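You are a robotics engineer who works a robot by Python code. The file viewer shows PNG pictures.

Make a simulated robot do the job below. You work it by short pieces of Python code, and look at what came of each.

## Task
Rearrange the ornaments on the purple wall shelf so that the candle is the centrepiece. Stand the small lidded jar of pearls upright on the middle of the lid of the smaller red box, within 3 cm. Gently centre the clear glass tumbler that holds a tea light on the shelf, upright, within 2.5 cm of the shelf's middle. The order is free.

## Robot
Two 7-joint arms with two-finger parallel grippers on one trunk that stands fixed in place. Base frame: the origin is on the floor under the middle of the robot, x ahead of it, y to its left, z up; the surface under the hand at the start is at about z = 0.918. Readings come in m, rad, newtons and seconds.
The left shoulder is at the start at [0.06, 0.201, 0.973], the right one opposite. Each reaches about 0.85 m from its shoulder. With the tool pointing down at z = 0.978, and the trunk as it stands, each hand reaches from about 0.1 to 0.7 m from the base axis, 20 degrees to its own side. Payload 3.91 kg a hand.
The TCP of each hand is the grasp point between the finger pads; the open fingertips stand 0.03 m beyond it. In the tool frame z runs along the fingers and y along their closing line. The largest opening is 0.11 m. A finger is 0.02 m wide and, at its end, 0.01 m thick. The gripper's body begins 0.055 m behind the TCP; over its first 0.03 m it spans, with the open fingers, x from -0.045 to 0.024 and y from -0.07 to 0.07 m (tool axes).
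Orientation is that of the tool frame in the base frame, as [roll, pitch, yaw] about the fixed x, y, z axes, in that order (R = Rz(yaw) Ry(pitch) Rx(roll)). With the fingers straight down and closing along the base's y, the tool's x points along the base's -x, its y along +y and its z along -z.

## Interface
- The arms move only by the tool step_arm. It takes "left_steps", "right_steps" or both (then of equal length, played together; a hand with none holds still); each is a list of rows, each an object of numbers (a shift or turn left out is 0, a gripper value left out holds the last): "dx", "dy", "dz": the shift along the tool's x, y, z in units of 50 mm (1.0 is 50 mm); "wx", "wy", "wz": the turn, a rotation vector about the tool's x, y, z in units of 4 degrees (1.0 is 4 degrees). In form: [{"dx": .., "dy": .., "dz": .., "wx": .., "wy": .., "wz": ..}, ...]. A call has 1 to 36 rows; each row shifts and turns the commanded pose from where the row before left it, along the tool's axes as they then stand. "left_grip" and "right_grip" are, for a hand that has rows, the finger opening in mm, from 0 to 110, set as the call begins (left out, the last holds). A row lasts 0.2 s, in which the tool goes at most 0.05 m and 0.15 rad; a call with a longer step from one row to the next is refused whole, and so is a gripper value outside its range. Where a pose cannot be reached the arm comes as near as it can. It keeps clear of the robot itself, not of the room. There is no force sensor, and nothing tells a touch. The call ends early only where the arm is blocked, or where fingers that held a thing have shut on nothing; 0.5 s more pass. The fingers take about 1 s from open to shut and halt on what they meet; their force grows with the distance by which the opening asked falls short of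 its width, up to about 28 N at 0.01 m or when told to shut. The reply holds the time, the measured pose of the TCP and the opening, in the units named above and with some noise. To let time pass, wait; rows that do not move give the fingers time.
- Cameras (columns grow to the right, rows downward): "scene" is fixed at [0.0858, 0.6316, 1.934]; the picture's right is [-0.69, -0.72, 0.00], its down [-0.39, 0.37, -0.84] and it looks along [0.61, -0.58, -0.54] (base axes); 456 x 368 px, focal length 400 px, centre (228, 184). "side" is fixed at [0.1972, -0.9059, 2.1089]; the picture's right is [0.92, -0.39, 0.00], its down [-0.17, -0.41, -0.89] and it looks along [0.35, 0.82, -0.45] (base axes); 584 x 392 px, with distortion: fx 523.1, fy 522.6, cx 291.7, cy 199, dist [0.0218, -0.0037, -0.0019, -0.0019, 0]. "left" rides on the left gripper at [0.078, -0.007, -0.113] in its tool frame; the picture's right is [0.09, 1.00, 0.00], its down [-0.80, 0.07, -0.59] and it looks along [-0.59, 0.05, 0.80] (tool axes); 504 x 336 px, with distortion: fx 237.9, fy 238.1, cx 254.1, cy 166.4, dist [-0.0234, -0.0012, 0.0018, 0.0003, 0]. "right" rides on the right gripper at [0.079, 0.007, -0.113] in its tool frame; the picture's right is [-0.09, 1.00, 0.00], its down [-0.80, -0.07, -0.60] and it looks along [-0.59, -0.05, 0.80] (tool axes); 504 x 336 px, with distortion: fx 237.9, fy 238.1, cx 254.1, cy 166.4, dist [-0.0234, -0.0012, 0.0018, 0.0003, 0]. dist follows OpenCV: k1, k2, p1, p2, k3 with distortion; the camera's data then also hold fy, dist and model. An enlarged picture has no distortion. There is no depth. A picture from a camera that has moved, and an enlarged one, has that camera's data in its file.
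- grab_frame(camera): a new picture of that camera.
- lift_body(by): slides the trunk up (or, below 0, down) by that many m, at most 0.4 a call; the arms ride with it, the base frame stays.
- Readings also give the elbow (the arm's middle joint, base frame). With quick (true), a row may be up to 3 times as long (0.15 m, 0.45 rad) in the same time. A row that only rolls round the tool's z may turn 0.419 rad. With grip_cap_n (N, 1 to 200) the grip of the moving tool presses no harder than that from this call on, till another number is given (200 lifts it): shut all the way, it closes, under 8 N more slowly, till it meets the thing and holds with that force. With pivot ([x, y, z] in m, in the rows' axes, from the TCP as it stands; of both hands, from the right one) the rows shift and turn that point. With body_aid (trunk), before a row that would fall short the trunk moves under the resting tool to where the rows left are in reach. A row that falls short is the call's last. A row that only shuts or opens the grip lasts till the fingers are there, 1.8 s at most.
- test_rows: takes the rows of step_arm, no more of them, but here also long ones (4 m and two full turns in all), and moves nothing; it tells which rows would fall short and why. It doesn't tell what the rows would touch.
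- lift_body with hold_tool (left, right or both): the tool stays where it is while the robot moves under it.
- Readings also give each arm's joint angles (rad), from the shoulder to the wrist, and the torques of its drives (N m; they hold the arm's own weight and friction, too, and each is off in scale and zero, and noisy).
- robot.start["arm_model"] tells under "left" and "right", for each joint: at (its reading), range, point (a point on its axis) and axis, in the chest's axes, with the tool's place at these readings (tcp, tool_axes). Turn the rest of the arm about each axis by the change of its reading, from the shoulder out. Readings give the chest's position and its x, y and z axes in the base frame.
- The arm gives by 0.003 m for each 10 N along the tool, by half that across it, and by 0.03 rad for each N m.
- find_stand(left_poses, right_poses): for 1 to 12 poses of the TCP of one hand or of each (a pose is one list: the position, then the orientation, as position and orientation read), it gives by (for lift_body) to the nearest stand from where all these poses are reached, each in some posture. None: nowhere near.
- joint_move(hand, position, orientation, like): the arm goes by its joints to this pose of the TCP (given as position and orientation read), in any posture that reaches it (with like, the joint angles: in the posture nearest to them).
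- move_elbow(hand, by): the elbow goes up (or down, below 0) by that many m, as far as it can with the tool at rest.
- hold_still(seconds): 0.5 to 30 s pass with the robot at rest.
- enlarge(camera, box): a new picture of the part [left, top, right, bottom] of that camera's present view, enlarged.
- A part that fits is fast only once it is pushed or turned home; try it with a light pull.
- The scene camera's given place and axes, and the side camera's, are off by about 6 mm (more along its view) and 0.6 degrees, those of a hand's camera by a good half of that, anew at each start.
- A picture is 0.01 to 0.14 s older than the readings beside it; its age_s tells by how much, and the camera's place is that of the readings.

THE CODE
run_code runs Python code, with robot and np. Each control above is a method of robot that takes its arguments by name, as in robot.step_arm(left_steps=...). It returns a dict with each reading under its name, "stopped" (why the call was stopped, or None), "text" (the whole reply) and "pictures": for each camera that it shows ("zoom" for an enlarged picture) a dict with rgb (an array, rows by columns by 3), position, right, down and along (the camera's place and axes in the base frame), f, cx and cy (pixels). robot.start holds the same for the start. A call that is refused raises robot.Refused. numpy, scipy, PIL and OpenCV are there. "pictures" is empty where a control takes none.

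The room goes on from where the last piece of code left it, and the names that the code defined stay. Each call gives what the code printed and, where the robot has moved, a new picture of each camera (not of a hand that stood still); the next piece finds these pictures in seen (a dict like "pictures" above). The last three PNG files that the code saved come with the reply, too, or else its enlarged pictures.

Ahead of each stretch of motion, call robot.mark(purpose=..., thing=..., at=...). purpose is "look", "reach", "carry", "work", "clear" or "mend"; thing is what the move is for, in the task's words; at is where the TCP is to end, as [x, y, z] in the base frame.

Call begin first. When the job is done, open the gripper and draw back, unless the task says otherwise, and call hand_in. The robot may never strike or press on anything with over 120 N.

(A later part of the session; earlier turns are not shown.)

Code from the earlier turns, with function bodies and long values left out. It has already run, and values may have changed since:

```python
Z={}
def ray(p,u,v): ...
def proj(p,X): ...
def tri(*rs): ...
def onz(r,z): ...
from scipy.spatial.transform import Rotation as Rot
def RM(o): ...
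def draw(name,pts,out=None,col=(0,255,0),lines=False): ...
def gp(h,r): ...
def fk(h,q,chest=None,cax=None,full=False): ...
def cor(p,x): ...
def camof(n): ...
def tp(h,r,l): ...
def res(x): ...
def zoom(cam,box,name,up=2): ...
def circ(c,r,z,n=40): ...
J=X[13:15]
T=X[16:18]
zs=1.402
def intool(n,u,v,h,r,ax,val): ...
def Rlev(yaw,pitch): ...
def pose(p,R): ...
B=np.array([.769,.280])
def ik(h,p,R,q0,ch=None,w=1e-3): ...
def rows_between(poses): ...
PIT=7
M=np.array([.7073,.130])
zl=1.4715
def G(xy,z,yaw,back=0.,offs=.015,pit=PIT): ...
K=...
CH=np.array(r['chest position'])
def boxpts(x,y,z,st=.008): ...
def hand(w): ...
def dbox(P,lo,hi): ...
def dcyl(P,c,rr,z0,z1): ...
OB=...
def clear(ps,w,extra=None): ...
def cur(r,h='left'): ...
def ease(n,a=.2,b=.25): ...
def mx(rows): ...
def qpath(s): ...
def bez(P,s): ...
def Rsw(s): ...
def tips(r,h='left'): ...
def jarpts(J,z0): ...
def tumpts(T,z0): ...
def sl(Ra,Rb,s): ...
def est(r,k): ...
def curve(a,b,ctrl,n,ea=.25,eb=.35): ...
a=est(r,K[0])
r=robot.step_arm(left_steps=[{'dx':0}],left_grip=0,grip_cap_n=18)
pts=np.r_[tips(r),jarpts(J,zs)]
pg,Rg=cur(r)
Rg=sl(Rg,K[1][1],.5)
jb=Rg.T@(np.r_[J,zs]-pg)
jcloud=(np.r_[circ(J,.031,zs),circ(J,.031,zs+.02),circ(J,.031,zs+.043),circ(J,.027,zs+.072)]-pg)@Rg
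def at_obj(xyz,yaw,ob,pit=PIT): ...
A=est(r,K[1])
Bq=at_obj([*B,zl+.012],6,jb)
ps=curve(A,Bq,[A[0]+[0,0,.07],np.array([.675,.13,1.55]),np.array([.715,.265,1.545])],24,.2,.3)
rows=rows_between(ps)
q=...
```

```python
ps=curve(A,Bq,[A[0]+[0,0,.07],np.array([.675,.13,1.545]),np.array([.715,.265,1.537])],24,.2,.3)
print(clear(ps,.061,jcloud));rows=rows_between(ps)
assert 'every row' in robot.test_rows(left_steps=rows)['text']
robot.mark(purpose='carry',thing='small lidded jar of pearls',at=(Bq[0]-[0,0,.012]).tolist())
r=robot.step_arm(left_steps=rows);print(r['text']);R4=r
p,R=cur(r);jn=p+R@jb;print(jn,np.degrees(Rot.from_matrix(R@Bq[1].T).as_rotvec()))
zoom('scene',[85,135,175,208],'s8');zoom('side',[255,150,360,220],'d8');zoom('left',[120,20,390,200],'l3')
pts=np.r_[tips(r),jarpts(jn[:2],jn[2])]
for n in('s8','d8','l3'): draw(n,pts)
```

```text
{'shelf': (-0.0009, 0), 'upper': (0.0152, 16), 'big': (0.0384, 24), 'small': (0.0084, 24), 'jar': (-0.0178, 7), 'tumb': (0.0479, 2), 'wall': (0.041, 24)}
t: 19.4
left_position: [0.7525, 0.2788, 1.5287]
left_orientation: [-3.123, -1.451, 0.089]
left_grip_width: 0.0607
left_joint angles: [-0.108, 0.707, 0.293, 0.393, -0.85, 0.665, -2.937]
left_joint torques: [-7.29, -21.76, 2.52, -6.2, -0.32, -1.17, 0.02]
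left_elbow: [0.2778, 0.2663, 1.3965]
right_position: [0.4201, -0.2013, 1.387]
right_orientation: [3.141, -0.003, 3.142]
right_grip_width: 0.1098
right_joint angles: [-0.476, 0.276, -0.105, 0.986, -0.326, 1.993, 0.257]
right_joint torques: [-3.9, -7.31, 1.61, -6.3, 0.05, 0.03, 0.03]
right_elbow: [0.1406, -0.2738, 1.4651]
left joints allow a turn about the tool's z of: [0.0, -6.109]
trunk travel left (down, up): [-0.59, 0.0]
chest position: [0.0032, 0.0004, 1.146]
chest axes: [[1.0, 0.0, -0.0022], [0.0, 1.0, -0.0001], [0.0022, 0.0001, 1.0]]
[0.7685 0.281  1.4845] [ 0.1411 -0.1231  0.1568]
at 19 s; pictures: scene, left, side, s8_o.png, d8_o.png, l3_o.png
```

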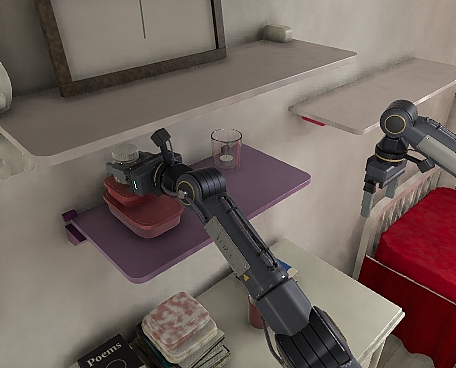

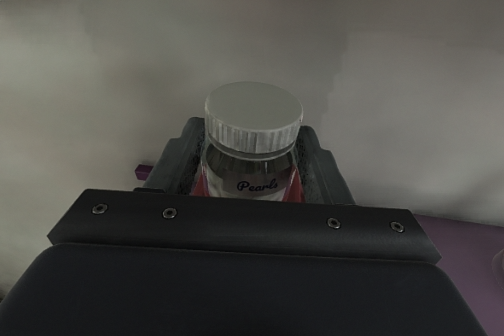

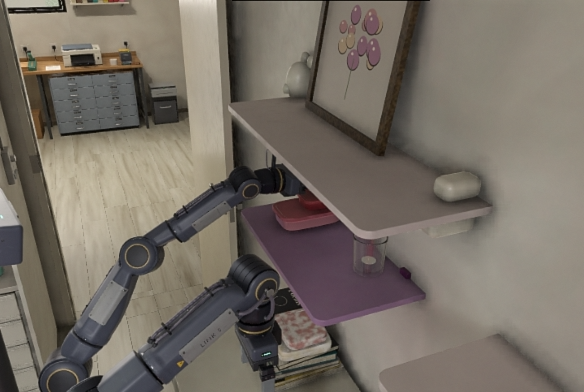

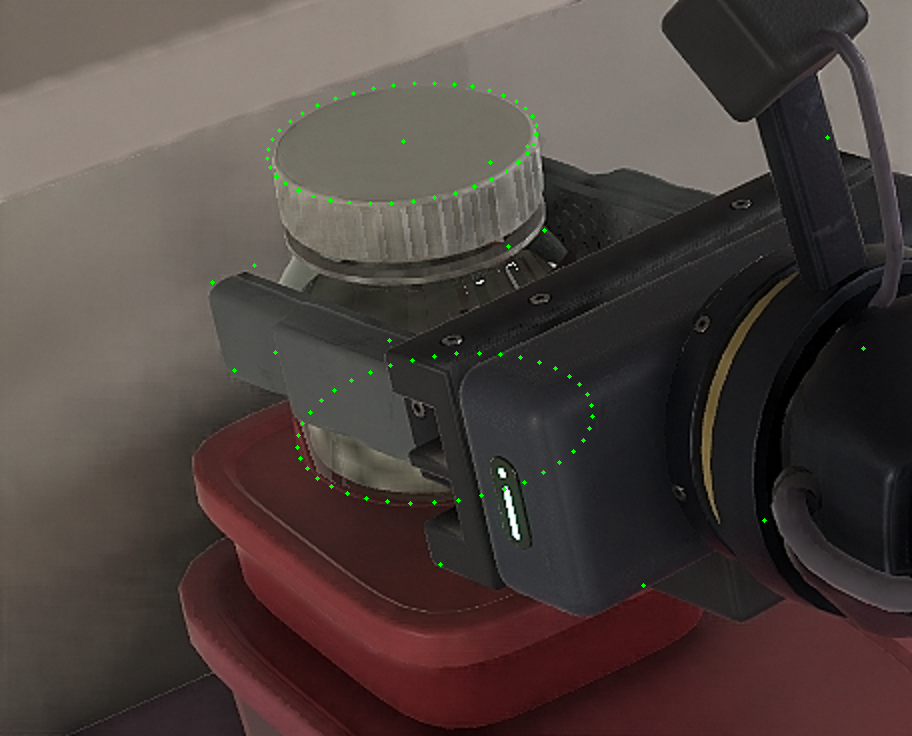

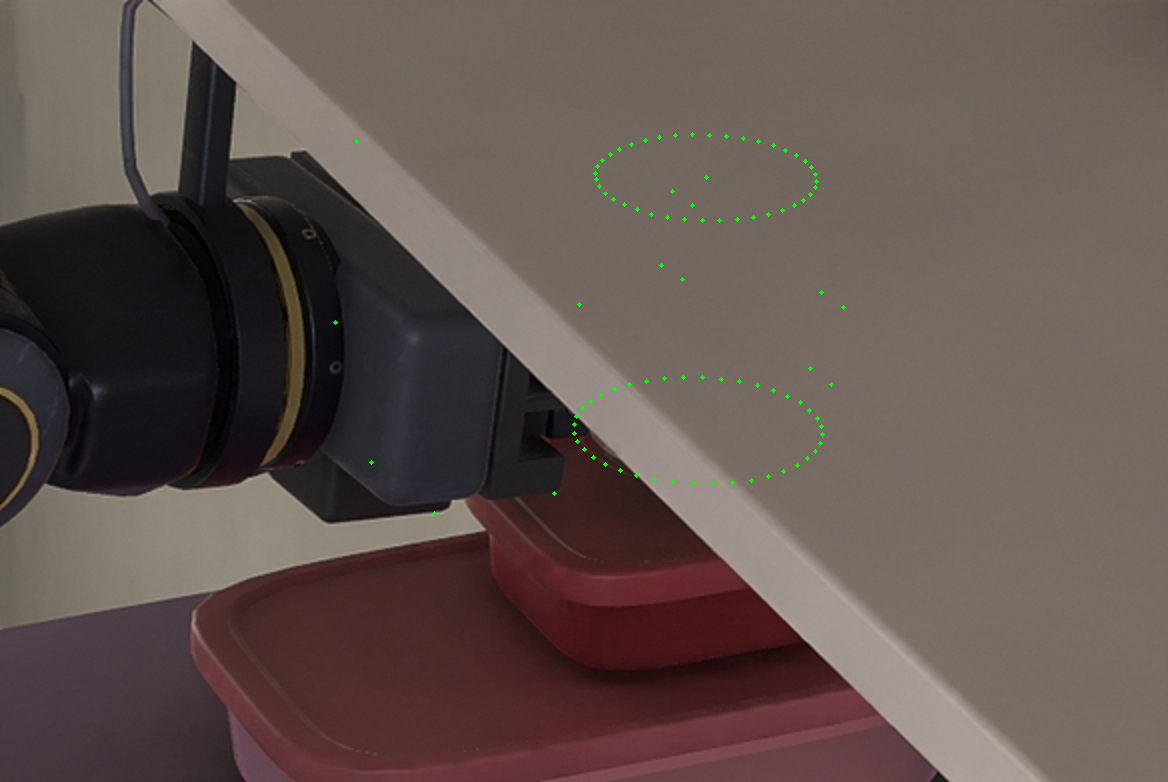

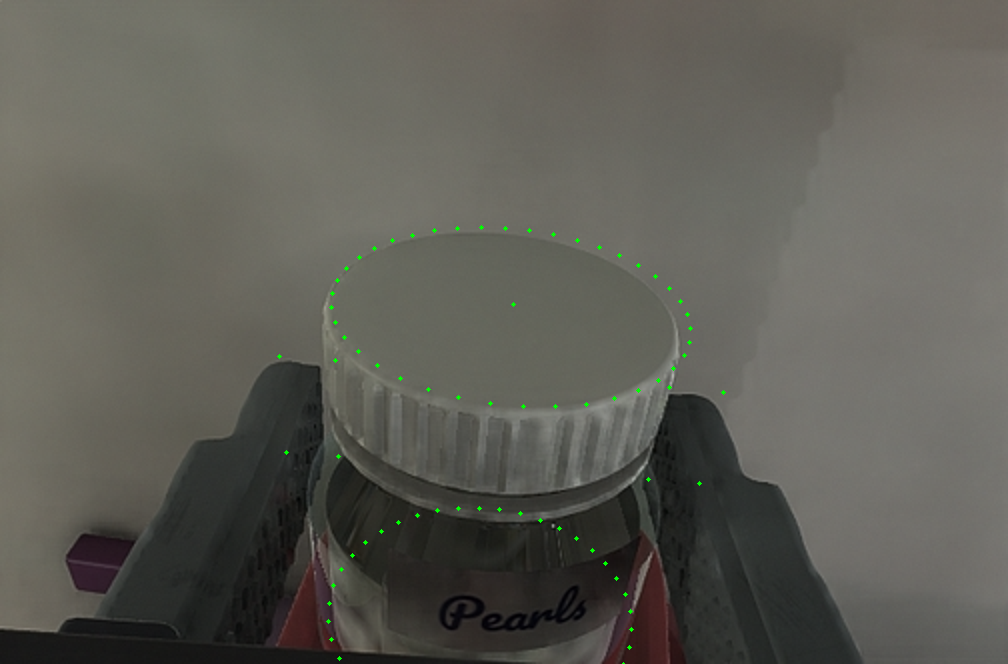

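```python
A=est(r,Bq);Bd=(A[0]+[0,-.0005,-.0125],A[1])
ps=curve(A,Bd,[],6,.2,.6)
r=robot.step_arm(left_steps=rows_between(ps));print(r['text']);R5=r
p,R=cur(r);jn=p+R@jb;print(jn,np.degrees(Rot.from_matrix(R@Bq[1].T).as_rotvec()))
zoom('scene',[85,135,175,208],'s8');zoom('side',[280,170,350,217],'d8');zoom('left',[120,20,390,200],'l3')
pts=np.r_[tips(r),jarpts(jn[:2],jn[2])]
for n in('s8','d8','l3'): draw(n,pts)
```

```text
t: 20.7
left_position: [0.7511, 0.278, 1.5182]
left_orientation: [-3.129, -1.457, 0.095]
left_grip_width: 0.0607
left_joint angles: [-0.093, 0.67, 0.269, 0.494, -0.866, 0.606, -2.873]
left_joint torques: [-6.19, -18.26, 2.35, -4.65, -0.21, -0.22, 0.04]
left_elbow: [0.2696, 0.2722, 1.3995]
right_position: [0.42, -0.2014, 1.387]
right_orientation: [3.141, -0.003, 3.142]
right_grip_width: 0.1098
right_joint angles: [-0.475, 0.276, -0.105, 0.986, -0.326, 1.991, 0.255]
right_joint torques: [-3.88, -6.8, 1.71, -6.31, 0.06, -0.09, 0.05]
right_elbow: [0.1406, -0.2738, 1.4651]
left joints allow a turn about the tool's z of: [0.175, -6.283]
trunk travel left (down, up): [-0.59, 0.0]
chest position: [0.003, 0.0004, 1.1461]
chest axes: [[1.0, 0.0, -0.002], [0.0, 1.0, 0.0], [0.002, 0.0, 1.0]]
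[0.7673 0.2801 1.4741] [ 0.1324 -0.4691  0.1596]
at 21 s; pictures: scene, left, side, s8_o.png, d8_o.png, l3_o.png
```

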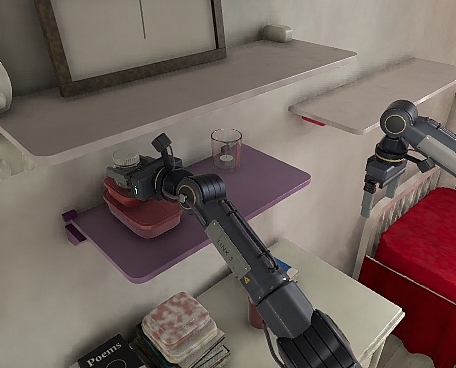

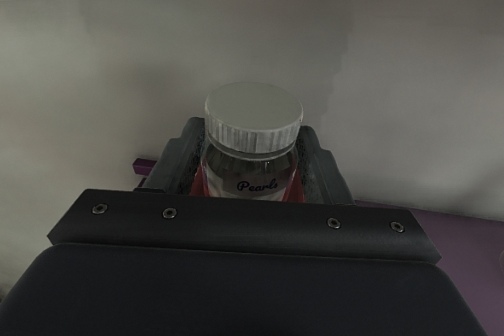

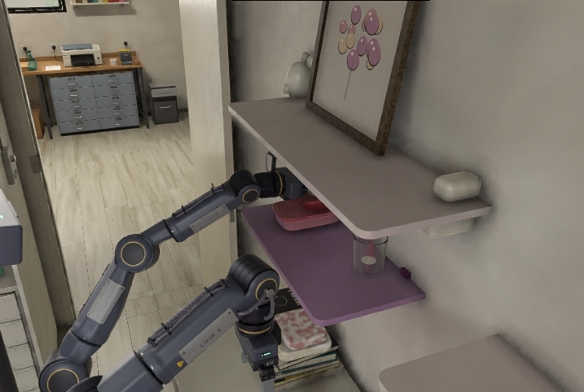

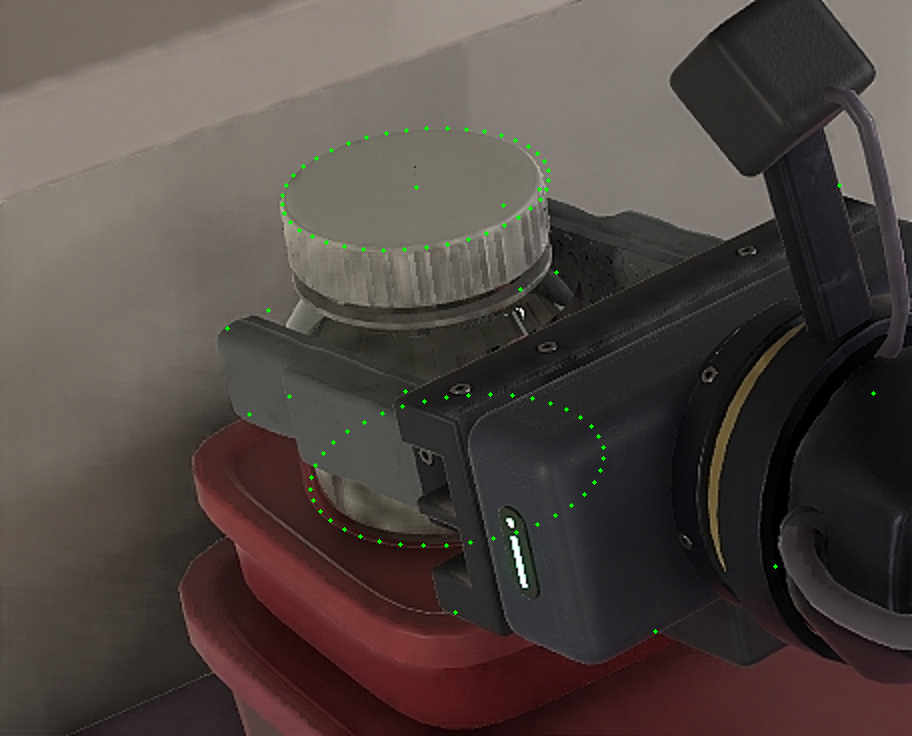

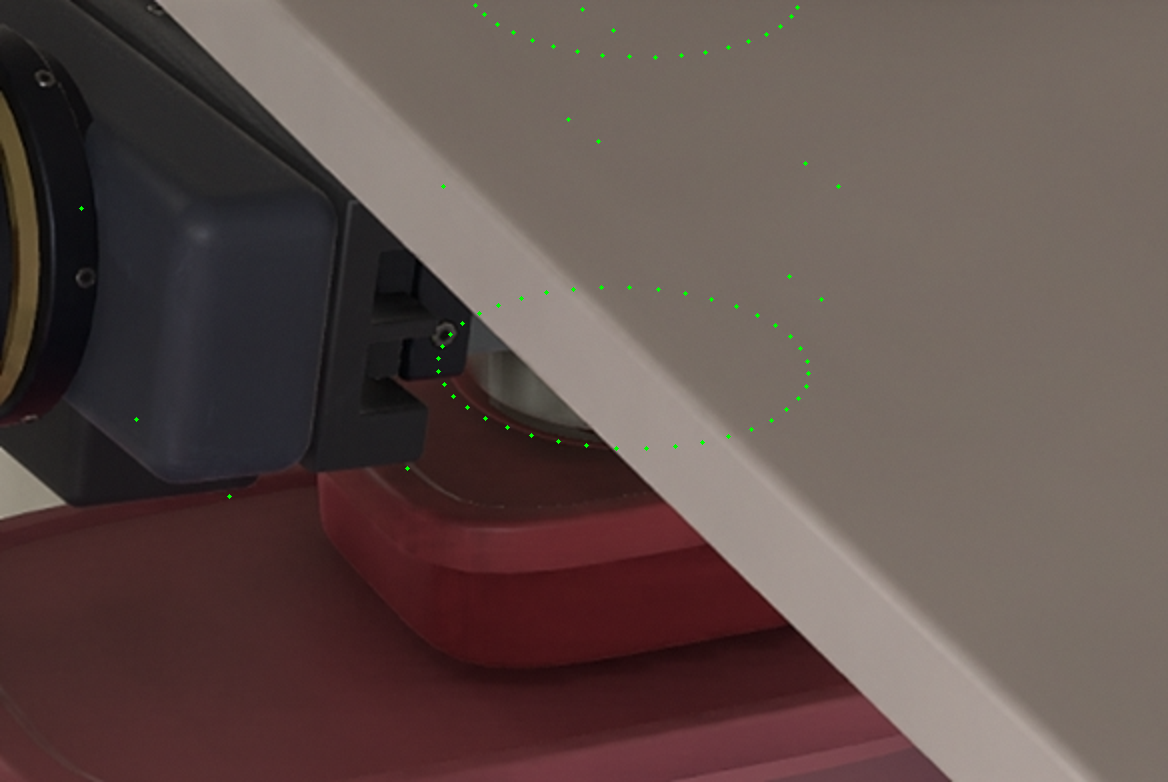

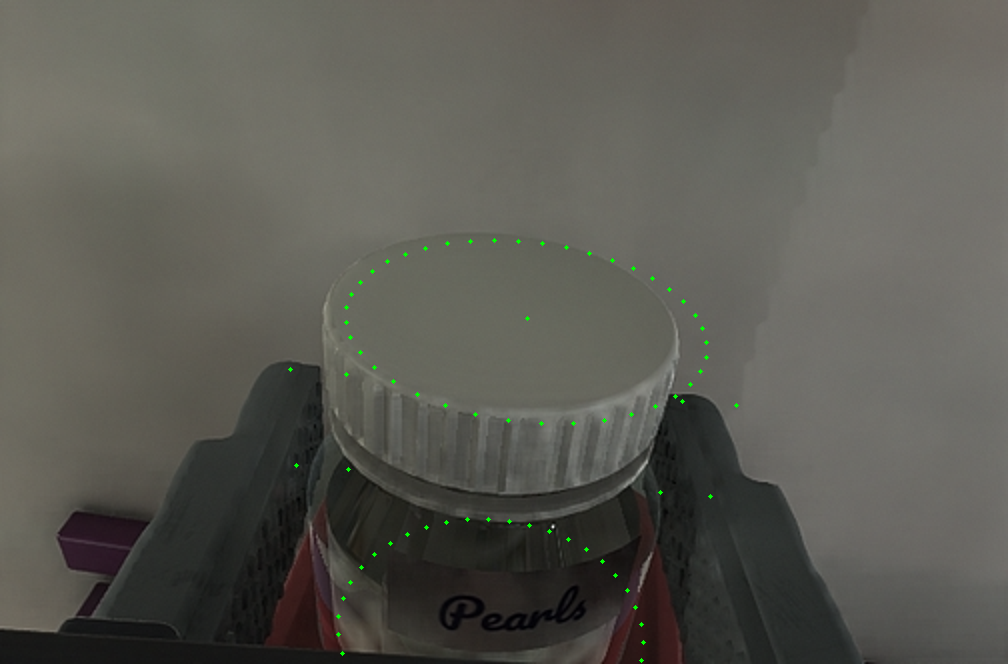

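```python
A=est(r,Bd);Cb=(A[0]-.066*A[1][:,2],A[1])
ps=curve(A,Cb,[],7,.3,.3);print(clear(ps,.096))
rows=rows_between(ps)
assert 'every row' in robot.test_rows(left_steps=rows)['text']
robot.mark(purpose='clear',thing='small lidded jar of pearls',at=Cb[0].tolist())
r=robot.step_arm(left_steps=[{'dx':0}],left_grip=90);print(r['left_grip_width'],r['stopped'],cur(r)[0])
assert r['left_grip_width']>.08
r=robot.step_arm(left_steps=rows,left_grip=110);print(r['text']);R6=r
zoom('scene',[85,135,195,224],'s9');zoom('side',[280,170,350,217],'d9');zoom('left',[120,20,390,200],'l4')
pts=np.r_[jarpts(B,1.474)]
for n in('s9','d9','l4'): draw(n,pts)
```

```text
{'shelf': (0.0776, 0), 'upper': (0.0282, 5), 'big': (0.0346, 0), 'small': (0.0268, 0), 'jar': (0.0895, 2), 'tumb': (0.1814, 0), 'wall': (0.0519, 0)}
0.0897 None [0.753  0.278  1.5154]
t: 23.5
left_position: [0.6868, 0.2717, 1.5241]
left_orientation: [3.111, -1.446, 0.136]
left_grip_width: 0.1099
left_joint angles: [-0.12, 0.405, 0.173, 0.895, -0.949, 0.532, -2.648]
left_joint torques: [-5.86, -15.79, 3.34, -6.69, -0.33, -0.7, 0.03]
left_elbow: [0.1928, 0.2914, 1.4443]
right_position: [0.4202, -0.2012, 1.387]
right_orientation: [3.141, -0.003, 3.142]
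right_grip_width: 0.1098
right_joint angles: [-0.475, 0.278, -0.105, 0.984, -0.326, 1.993, 0.255]
right_joint torques: [-4.07, -7.27, 1.65, -6.27, 0.0, -0.03, 0.03]
right_elbow: [0.1406, -0.2738, 1.4651]
left joints allow a turn about the tool's z of: [0.349, -6.283]
trunk travel left (down, up): [-0.59, 0.0]
chest position: [0.0028, 0.0005, 1.146]
chest axes: [[1.0, 0.0, -0.0018], [0.0, 1.0, -0.0001], [0.0018, 0.0001, 1.0]]
at 24 s; pictures: scene, left, side, s9_o.png, d9_o.png, l4_o.png
```

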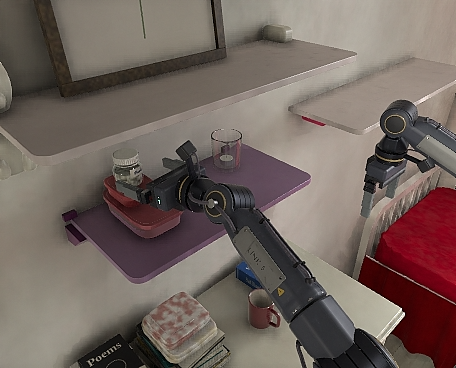

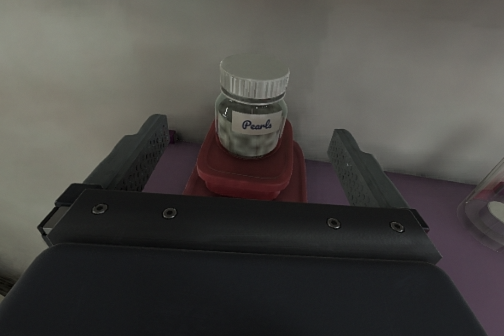

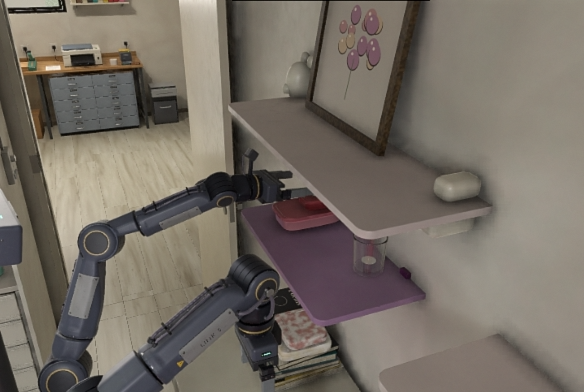

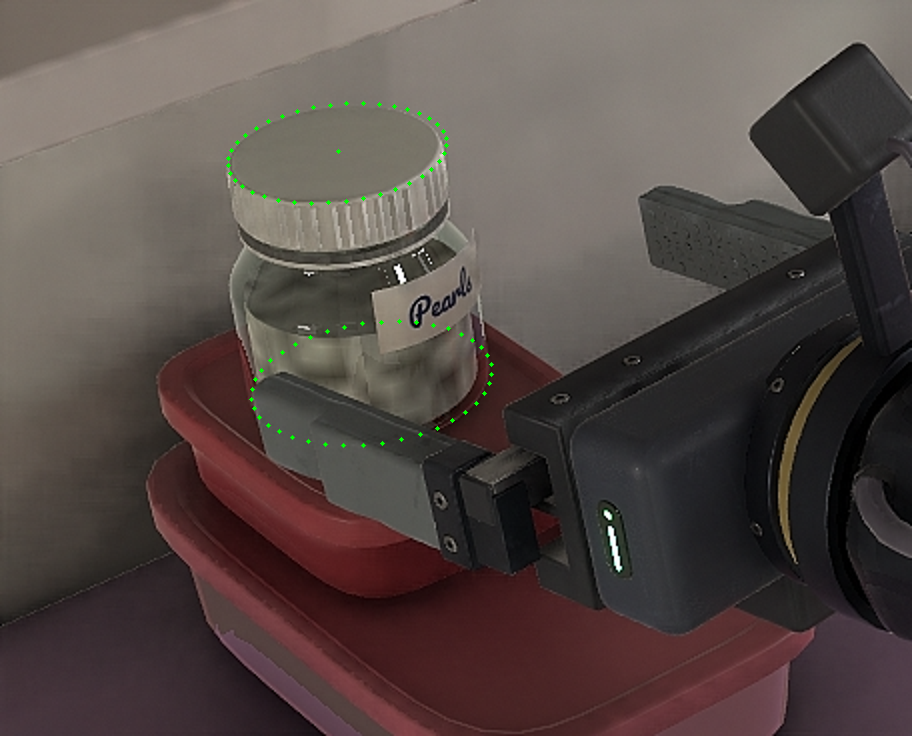

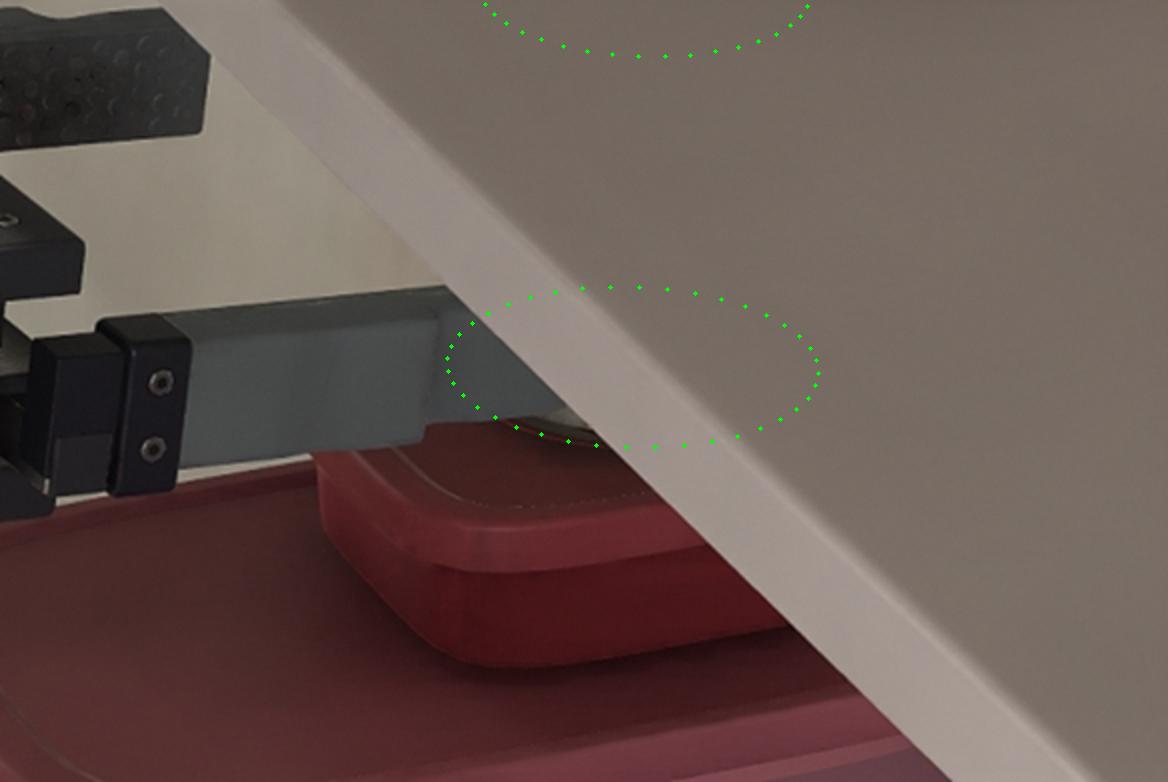

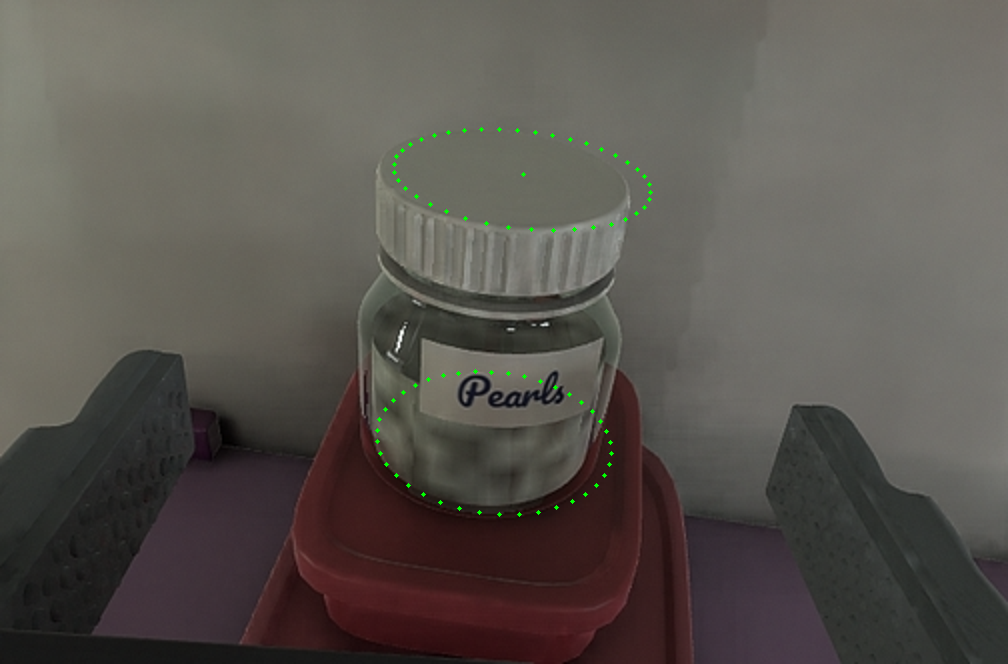

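```python
OB['jar']=lambda P:dcyl(P,B,.031,1.474,1.547)
A=est(r,Cb);Tg=G(T,zs+.057,-16,0,.006);zt=Tg[1][:,2]
def arcpath(f,n,ea=.2,eb=.35):
    u=np.linspace(0,1,400);P=np.array([f(x)[0] for x in u]);L=np.r_[0,np.cumsum(np.linalg.norm(np.diff(P,axis=0),axis=1))]
    return [f(x) for x in np.interp(ease(n,ea,eb)*L[-1],L,u)]
CP=[A[0],np.array([.655,.20,1.527]),Tg[0]-.125*zt+[0,.02,.01],Tg[0]-.105*zt,Tg[0]-.06*zt,Tg[0]]
def f(s):
    k=min(1,s/.65);return bez(CP,s),sl(A[1],Tg[1],1-(1-k)**2)
ps=arcpath(f,26,.15,.45)
print(np.array([p for p,_ in ps]));print(clear(ps,.11));rows=rows_between(ps);print(mx(rows))
print(robot.test_rows(left_steps=rows)['text'])
q,e=ik('left',*Tg,r['left_joint angles']);print(q,e,fk('left',q,CH,full=True)[2][[3,5]])
zoom('scene',[185,120,281,198],'s1b');draw('s1b',tumpts(T,zs))
```

```text
[[ 0.6868  0.2713  1.5244]
 [ 0.6858  0.2691  1.5245]
 [ 0.6831  0.2623  1.5245]
 [ 0.6791  0.2508  1.524 ]
 [ 0.6743  0.2345  1.5225]
 [ 0.67    0.2161  1.5202]
 [ 0.6664  0.1977  1.5172]
 [ 0.6635  0.1792  1.5139]
 [ 0.6613  0.1607  1.5102]
 [ 0.6599  0.1422  1.5061]
 [ 0.6593  0.1237  1.5018]
 [ 0.6596  0.1052  1.4972]
 [ 0.6612  0.0869  1.4923]
 [ 0.6644  0.0689  1.4872]
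 [ 0.6699  0.0515  1.482 ]
 [ 0.6785  0.0357  1.4769]
 [ 0.6896  0.0235  1.4726]
 [ 0.7018  0.0148  1.4692]
 [ 0.714   0.0087  1.4667]
 [ 0.7252  0.0043  1.4649]
 [ 0.7351  0.001   1.4634]
 [ 0.7436 -0.0017  1.4622]
 [ 0.7505 -0.0037  1.4613]
 [ 0.7559 -0.0053  1.4606]
 [ 0.7598 -0.0064  1.4601]
 [ 0.7621 -0.0071  1.4598]
 [ 0.7629 -0.0073  1.4597]]
{'shelf': (0.0207, 26), 'upper': (0.0282, 1), 'big': (0.0485, 0), 'small': (0.0282, 8), 'jar': (0.0339, 4), 'tumb': (0.0149, 20), 'wall': (0.0298, 26)}
(26, np.float64(0.01901256460849587), np.float64(0.039010386452572265))
every row is in reach
[-0.396   0.8976  0.2919  0.5115 -0.92    0.5017 -2.7902] 1.1486427600924729e-05 [[0.304  0.1781 1.3783]
 [0.5673 0.0488 1.4848]]
at 24 s; pictures: scene, side, s1b.png, s1b_o.png
```

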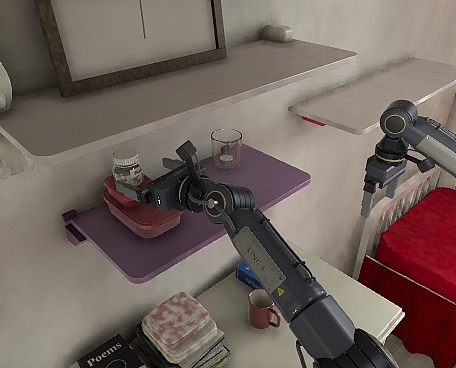

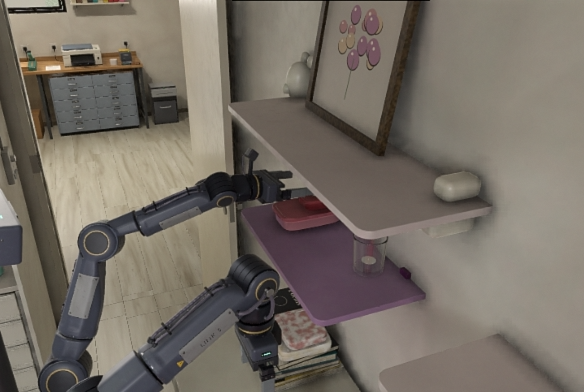

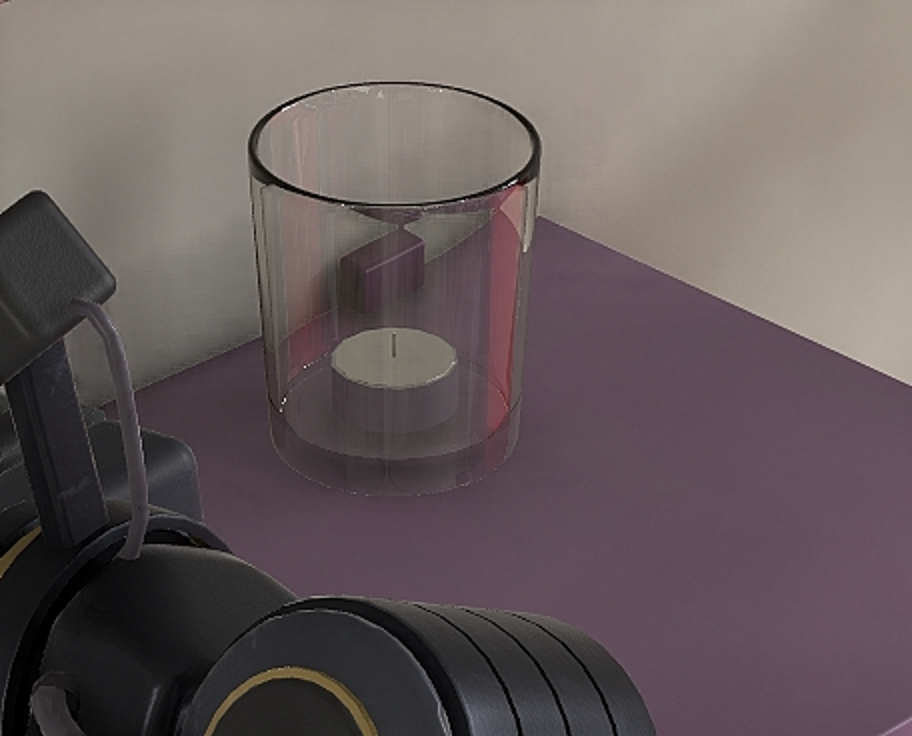

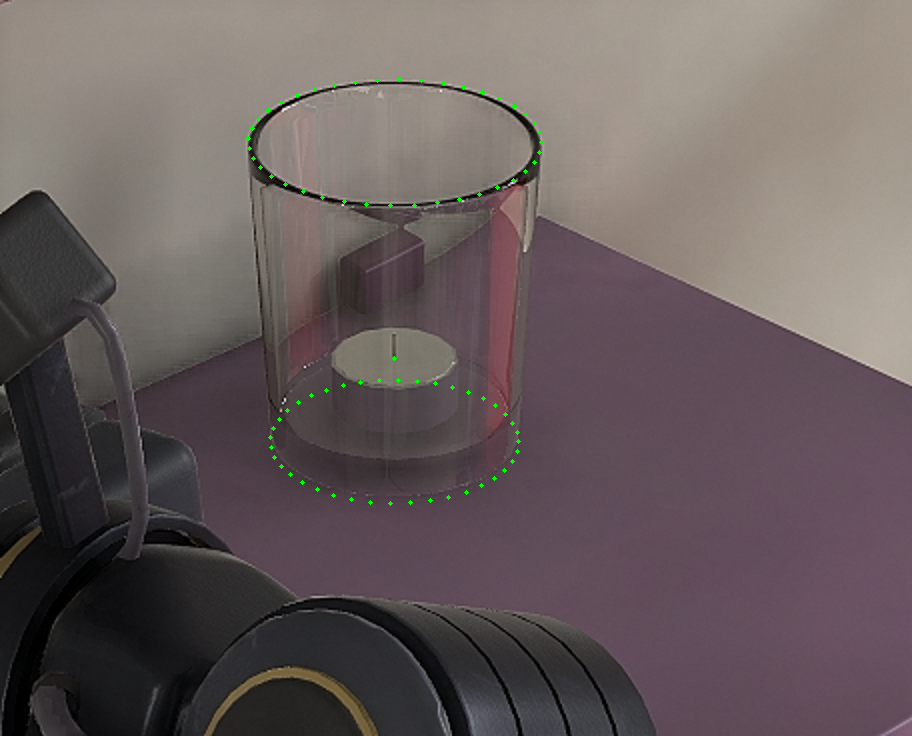

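```python
robot.mark(purpose='reach',thing='clear glass tumbler that holds a tea light',at=Tg[0].tolist())
r=robot.step_arm(left_steps=rows);print(r['text']);R7=r
p,R=cur(r);print(R.T@(np.r_[T,zs+.057]-p),np.degrees(Rot.from_matrix(R@Tg[1].T).as_rotvec()))
zoom('scene',[185,115,285,196],'s10');zoom('side',[305,215,410,285],'d10');zoom('left',[110,0,410,200],'l5')
pts=np.r_[tips(r),tumpts(T,zs)]
for n in('s10','d10','l5'): draw(n,pts)
```

```text
t: 29.4
left_position: [0.7644, -0.0073, 1.4589]
left_orientation: [3.141, -1.446, -0.281]
left_grip_width: 0.1099
left_joint angles: [-0.382, 0.89, 0.342, 0.529, -0.983, 0.506, -2.765]
left_joint torques: [-7.53, -23.68, 2.68, -5.85, -0.36, -0.84, 0.1]
left_elbow: [0.3034, 0.1786, 1.3783]
right_position: [0.42, -0.2021, 1.3891]
right_orientation: [3.141, -0.003, 3.142]
right_grip_width: 0.1098
right_joint angles: [-0.476, 0.276, -0.105, 0.986, -0.326, 1.993, 0.255]
right_joint torques: [-3.97, -6.73, 1.7, -6.75, 0.03, -0.01, 0.06]
right_elbow: [0.1406, -0.2738, 1.4651]
left joints allow a turn about the tool's z of: [0.175, -6.283]
trunk travel left (down, up): [-0.59, 0.0]
chest position: [0.0013, -0.001, 1.1449]
chest axes: [[1.0, 0.0, -0.0022], [0.0, 1.0, 0.0004], [0.0022, -0.0004, 1.0]]
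[0.0007 0.0004 0.0045] [ 0.0375  0.1456 -0.1338]
at 29 s; pictures: scene, left, side, s10_o.png, d10_o.png, l5_o.png
```

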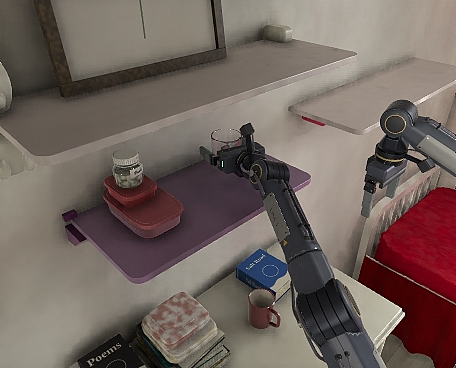

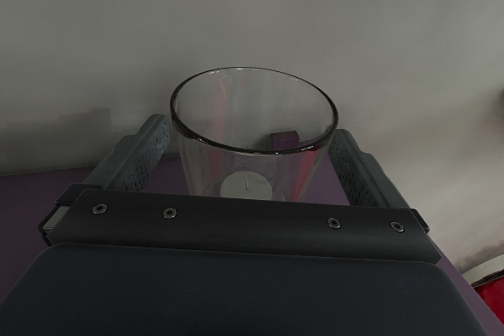

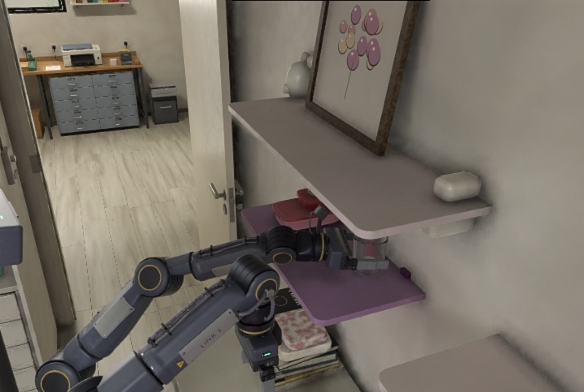

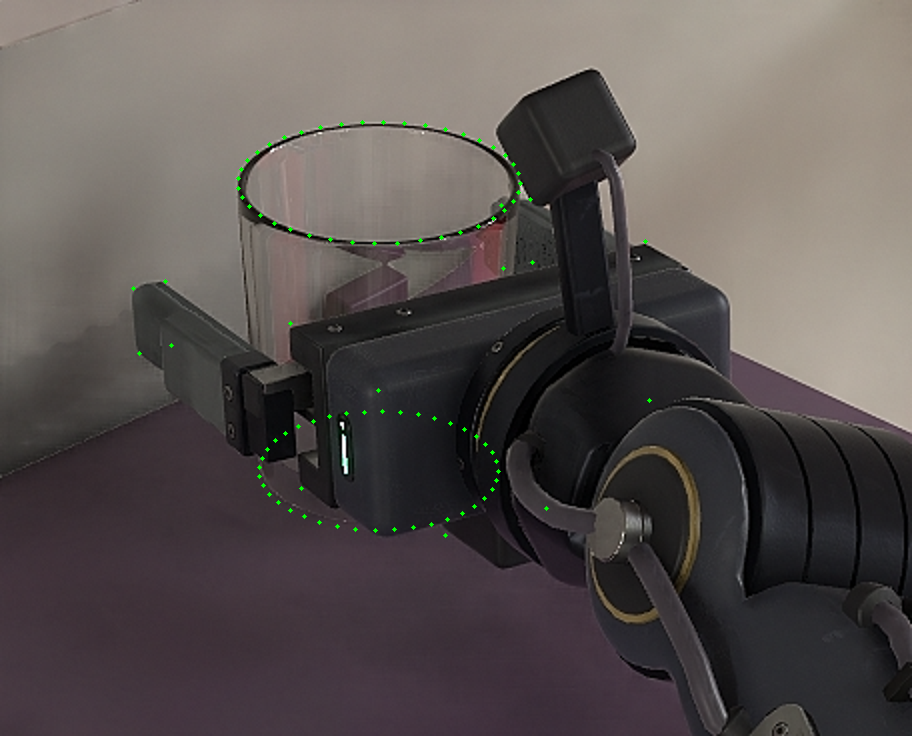

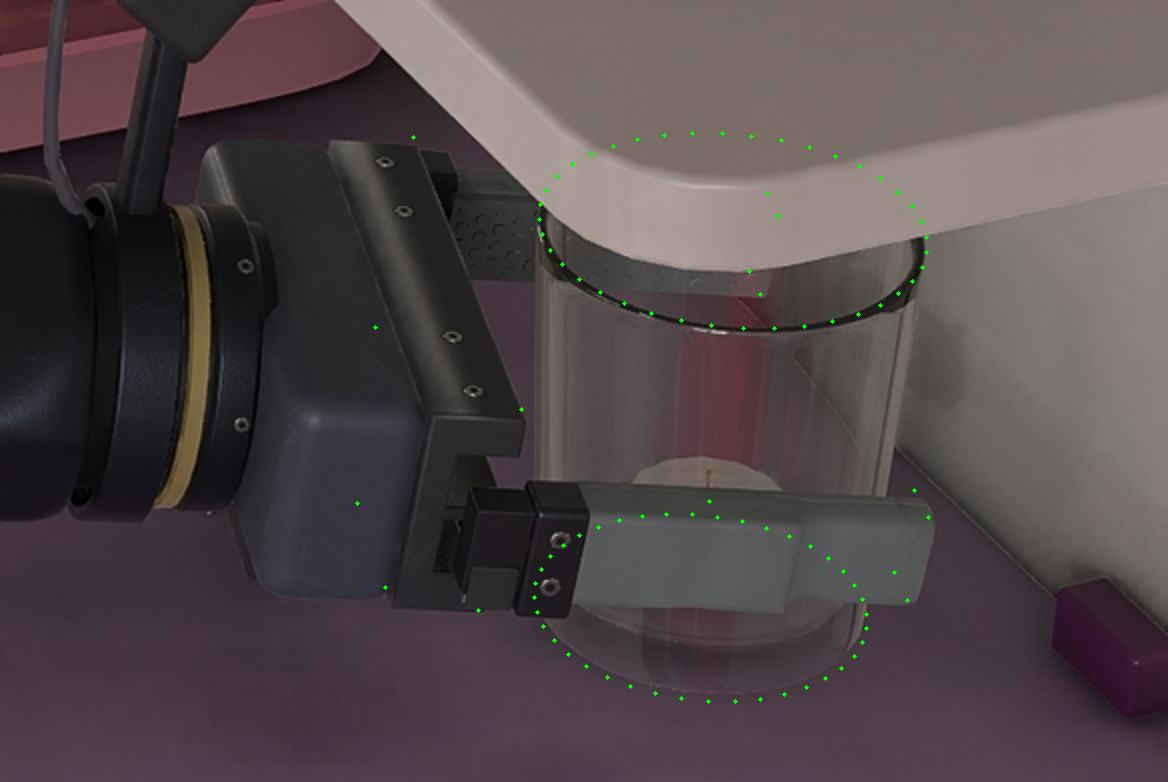

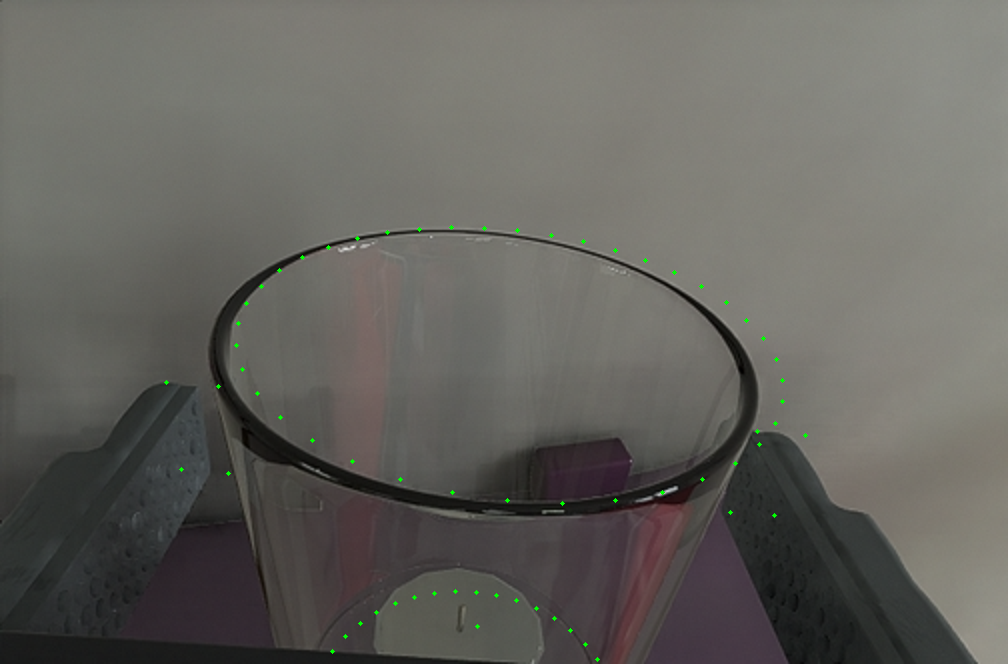

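```python
r=robot.step_arm(left_steps=[{'dx':0}],left_grip=0,grip_cap_n=14);print(r['text']);R8=r
pg=(cur(R7)[0]+cur(R8)[0])/2;Rg=sl(cur(r)[1],Tg[1],.5)
tb=Rg.T@(np.r_[T,zs]-pg);print(tb)
tcloud=(np.r_[circ(T,.0355,zs),circ(T,.038,zs+.045),circ(T,.04,zs+.094)]-pg)@Rg
A=est(r,Tg);Mq=at_obj([*M,zs+.007],-7,tb)
ps=curve(A,Mq,[A[0]+[-.002,.001,.028],Mq[0]+[0,0,.02]],17,.25,.35)
print(np.array([p+R@tb for p,R in ps]));print(clear(ps,.077,tcloud),clear([Mq],.10));rows=rows_between(ps);print(mx(rows))
print(robot.test_rows(left_steps=rows)['text'])
zoom('left',[110,0,410,200],'l6')
```

```text
t: 31.4
left_position: [0.7636, -0.0071, 1.4591]
left_orientation: [3.133, -1.449, -0.271]
left_grip_width: 0.0767
left_joint angles: [-0.379, 0.885, 0.339, 0.538, -0.984, 0.501, -2.758]
left_joint torques: [-7.0, -22.03, 2.73, -4.58, -0.19, -0.45, 0.12]
left_elbow: [0.3023, 0.1861, 1.3808]
right_position: [0.4202, -0.202, 1.389]
right_orientation: [3.141, -0.003, 3.142]
right_grip_width: 0.1098
right_joint angles: [-0.475, 0.276, -0.105, 0.986, -0.326, 1.991, 0.255]
right_joint torques: [-3.94, -7.0, 1.86, -6.28, 0.02, -0.01, 0.05]
right_elbow: [0.1406, -0.2738, 1.4651]
left joints allow a turn about the tool's z of: [0.175, -6.283]
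trunk travel left (down, up): [-0.59, 0.0]
chest position: [0.0014, -0.001, 1.145]
chest axes: [[1.0, 0.0, -0.0023], [0.0, 1.0, 0.0005], [0.0023, -0.0005, 1.0]]
[-0.056   0.0004  0.0118]
[[ 0.7679 -0.0089  1.4024]
 [ 0.7678 -0.0088  1.4032]
 [ 0.7674 -0.0082  1.4056]
 [ 0.7661 -0.0056  1.4092]
 [ 0.7632  0.0008  1.4135]
 [ 0.7582  0.012   1.4177]
 [ 0.7519  0.0263  1.4208]
 [ 0.7449  0.0424  1.4228]
 [ 0.7374  0.0597  1.4237]
 [ 0.73    0.0769  1.4236]
 [ 0.7229  0.0933  1.4225]
 [ 0.7167  0.1077  1.4205]
 [ 0.7121  0.1186  1.4178]
 [ 0.7094  0.1251  1.415 ]
 [ 0.708   0.1284  1.4126]
 [ 0.7074  0.1297  1.4106]
 [ 0.7073  0.13    1.4094]
 [ 0.7073  0.13    1.409 ]]
{'shelf': (0.0004, 0), 'upper': (0.0688, 8), 'big': (0.0107, 17), 'small': (0.0531, 17), 'jar': (0.0759, 17), 'tumb': (-0.0323, 6), 'wall': (0.0331, 0)} {'shelf': (0.027, 0), 'upper': (0.0838, 0), 'big': (0.0107, 0), 'small': (0.0416, 0), 'jar': (0.0646, 0), 'tumb': (0.0461, 0), 'wall': (0.1002, 0)}
(17, np.float64(0.01874871121978029), np.float64(0.013203261978543789))
every row is in reach
at 31 s; pictures: scene, left, side, l6.png
```

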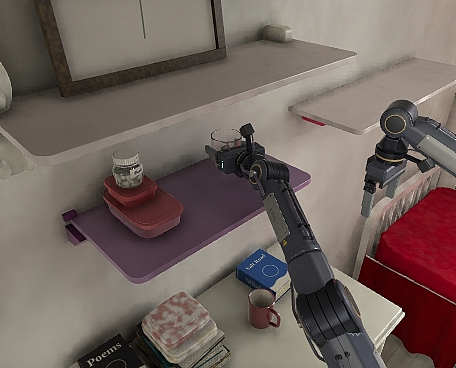

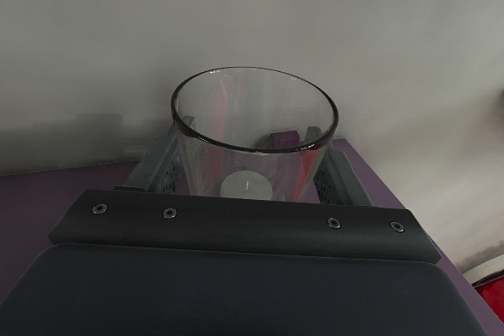

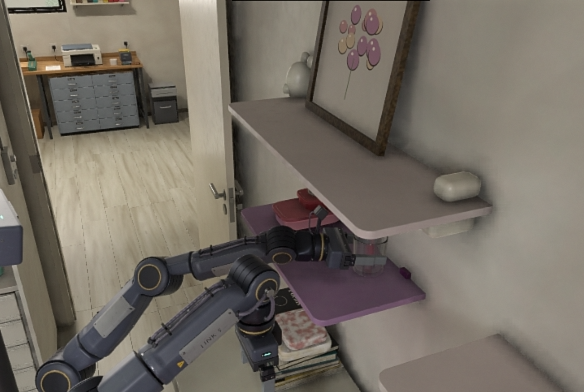

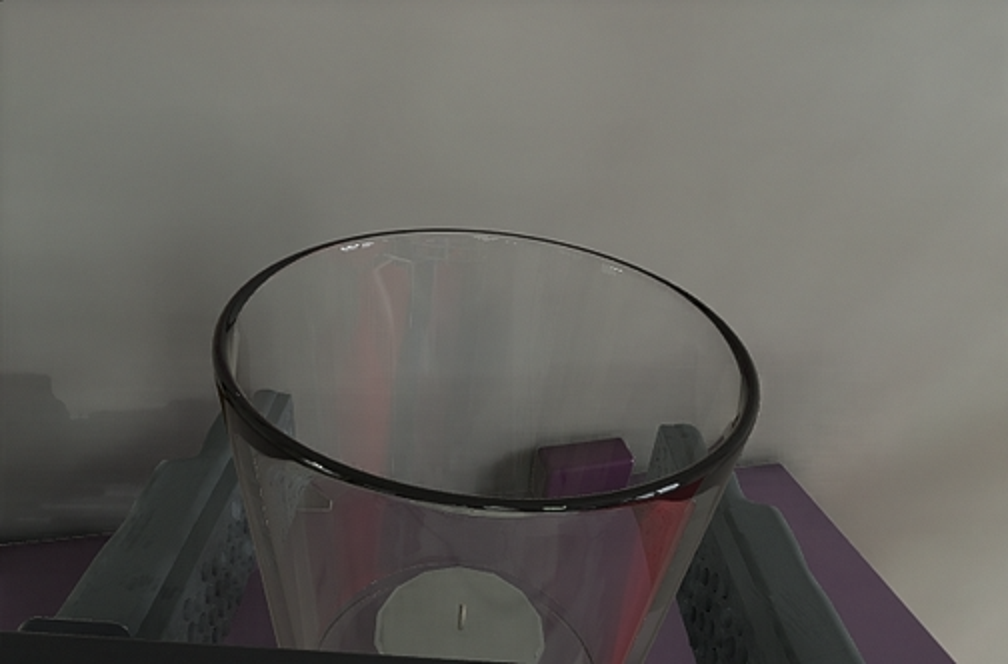

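```python
e=np.array([onz(ray(Z['s2'],*u),1.441) for u in [(570,235),(765,370),(805,430)]]+[onz(ray(Z['d2'],*u),1.441) for u in [(640,460),(1000,385)]]);print(e)
Mq=at_obj([*M,zs+.007],-5,tb)
ps=curve(A,Mq,[A[0]+[-.002,.001,.028],Mq[0]+[0,0,.02]],18,.25,.35);rows=rows_between(ps)
ymax=(Mq[0]+hand(.1)@Mq[1].T)[:,1].max();print(ymax,clear(ps,.077,tcloud))
assert e[:,1].min()>.214 and 'every row' in robot.test_rows(left_steps=rows)['text']
robot.mark(purpose='carry',thing='clear glass tumbler that holds a tea light',at=(Mq[0]-[0,0,.007]).tolist())
r=robot.step_arm(left_steps=rows);print(r['text']);R9=r
p,R=cur(r);tn=p+R@tb;print(tn,np.degrees(Rot.from_matrix(R@Mq[1].T).as_rotvec()))
zoom('scene',[150,135,250,216],'s11');zoom('side',[265,200,370,270],'d11');zoom('left',[110,0,410,200],'l7')
pts=np.r_[tips(r),tumpts(tn[:2],tn[2])]
for n in('s11','d11','l7'): draw(n,pts)
```

```text
[[0.7621 0.2159 1.441 ]
 [0.68   0.2168 1.441 ]
 [0.6538 0.2251 1.441 ]
 [0.6774 0.2234 1.441 ]
 [0.7798 0.2262 1.441 ]]
0.21028687104555643 {'shelf': (0.0004, 0), 'upper': (0.0688, 9), 'big': (0.013, 18), 'small': (0.0533, 18), 'jar': (0.0753, 18), 'tumb': (-0.0321, 6), 'wall': (0.0331, 0)}
t: 35.9
left_position: [0.7014, 0.1319, 1.4662]
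left_orientation: [-3.139, -1.447, -0.092]
left_grip_width: 0.0765
left_joint angles: [-0.316, 0.48, 0.089, 1.068, -1.148, 0.389, -2.365]
left_joint torques: [-6.19, -18.69, 3.66, -8.31, -0.53, -0.88, 0.05]
left_elbow: [0.2056, 0.2583, 1.4446]
right_position: [0.42, -0.2016, 1.3892]
right_orientation: [3.141, -0.003, 3.142]
right_grip_width: 0.1098
right_joint angles: [-0.475, 0.276, -0.105, 0.986, -0.326, 1.993, 0.255]
right_joint torques: [-3.84, -7.21, 1.82, -6.44, 0.03, 0.0, 0.02]
right_elbow: [0.1406, -0.2738, 1.4651]
left joints allow a turn about the tool's z of: [0.698, -6.283]
trunk travel left (down, up): [-0.59, 0.0]
chest position: [0.0012, -0.0006, 1.1449]
chest axes: [[1.0, 0.0, -0.0021], [0.0, 1.0, 0.0001], [0.0021, -0.0001, 1.0]]
[0.7062 0.1311 1.4092] [ 0.0265  0.091  -0.1238]
at 36 s; pictures: scene, left, side, s11_o.png, d11_o.png, l7_o.png
```

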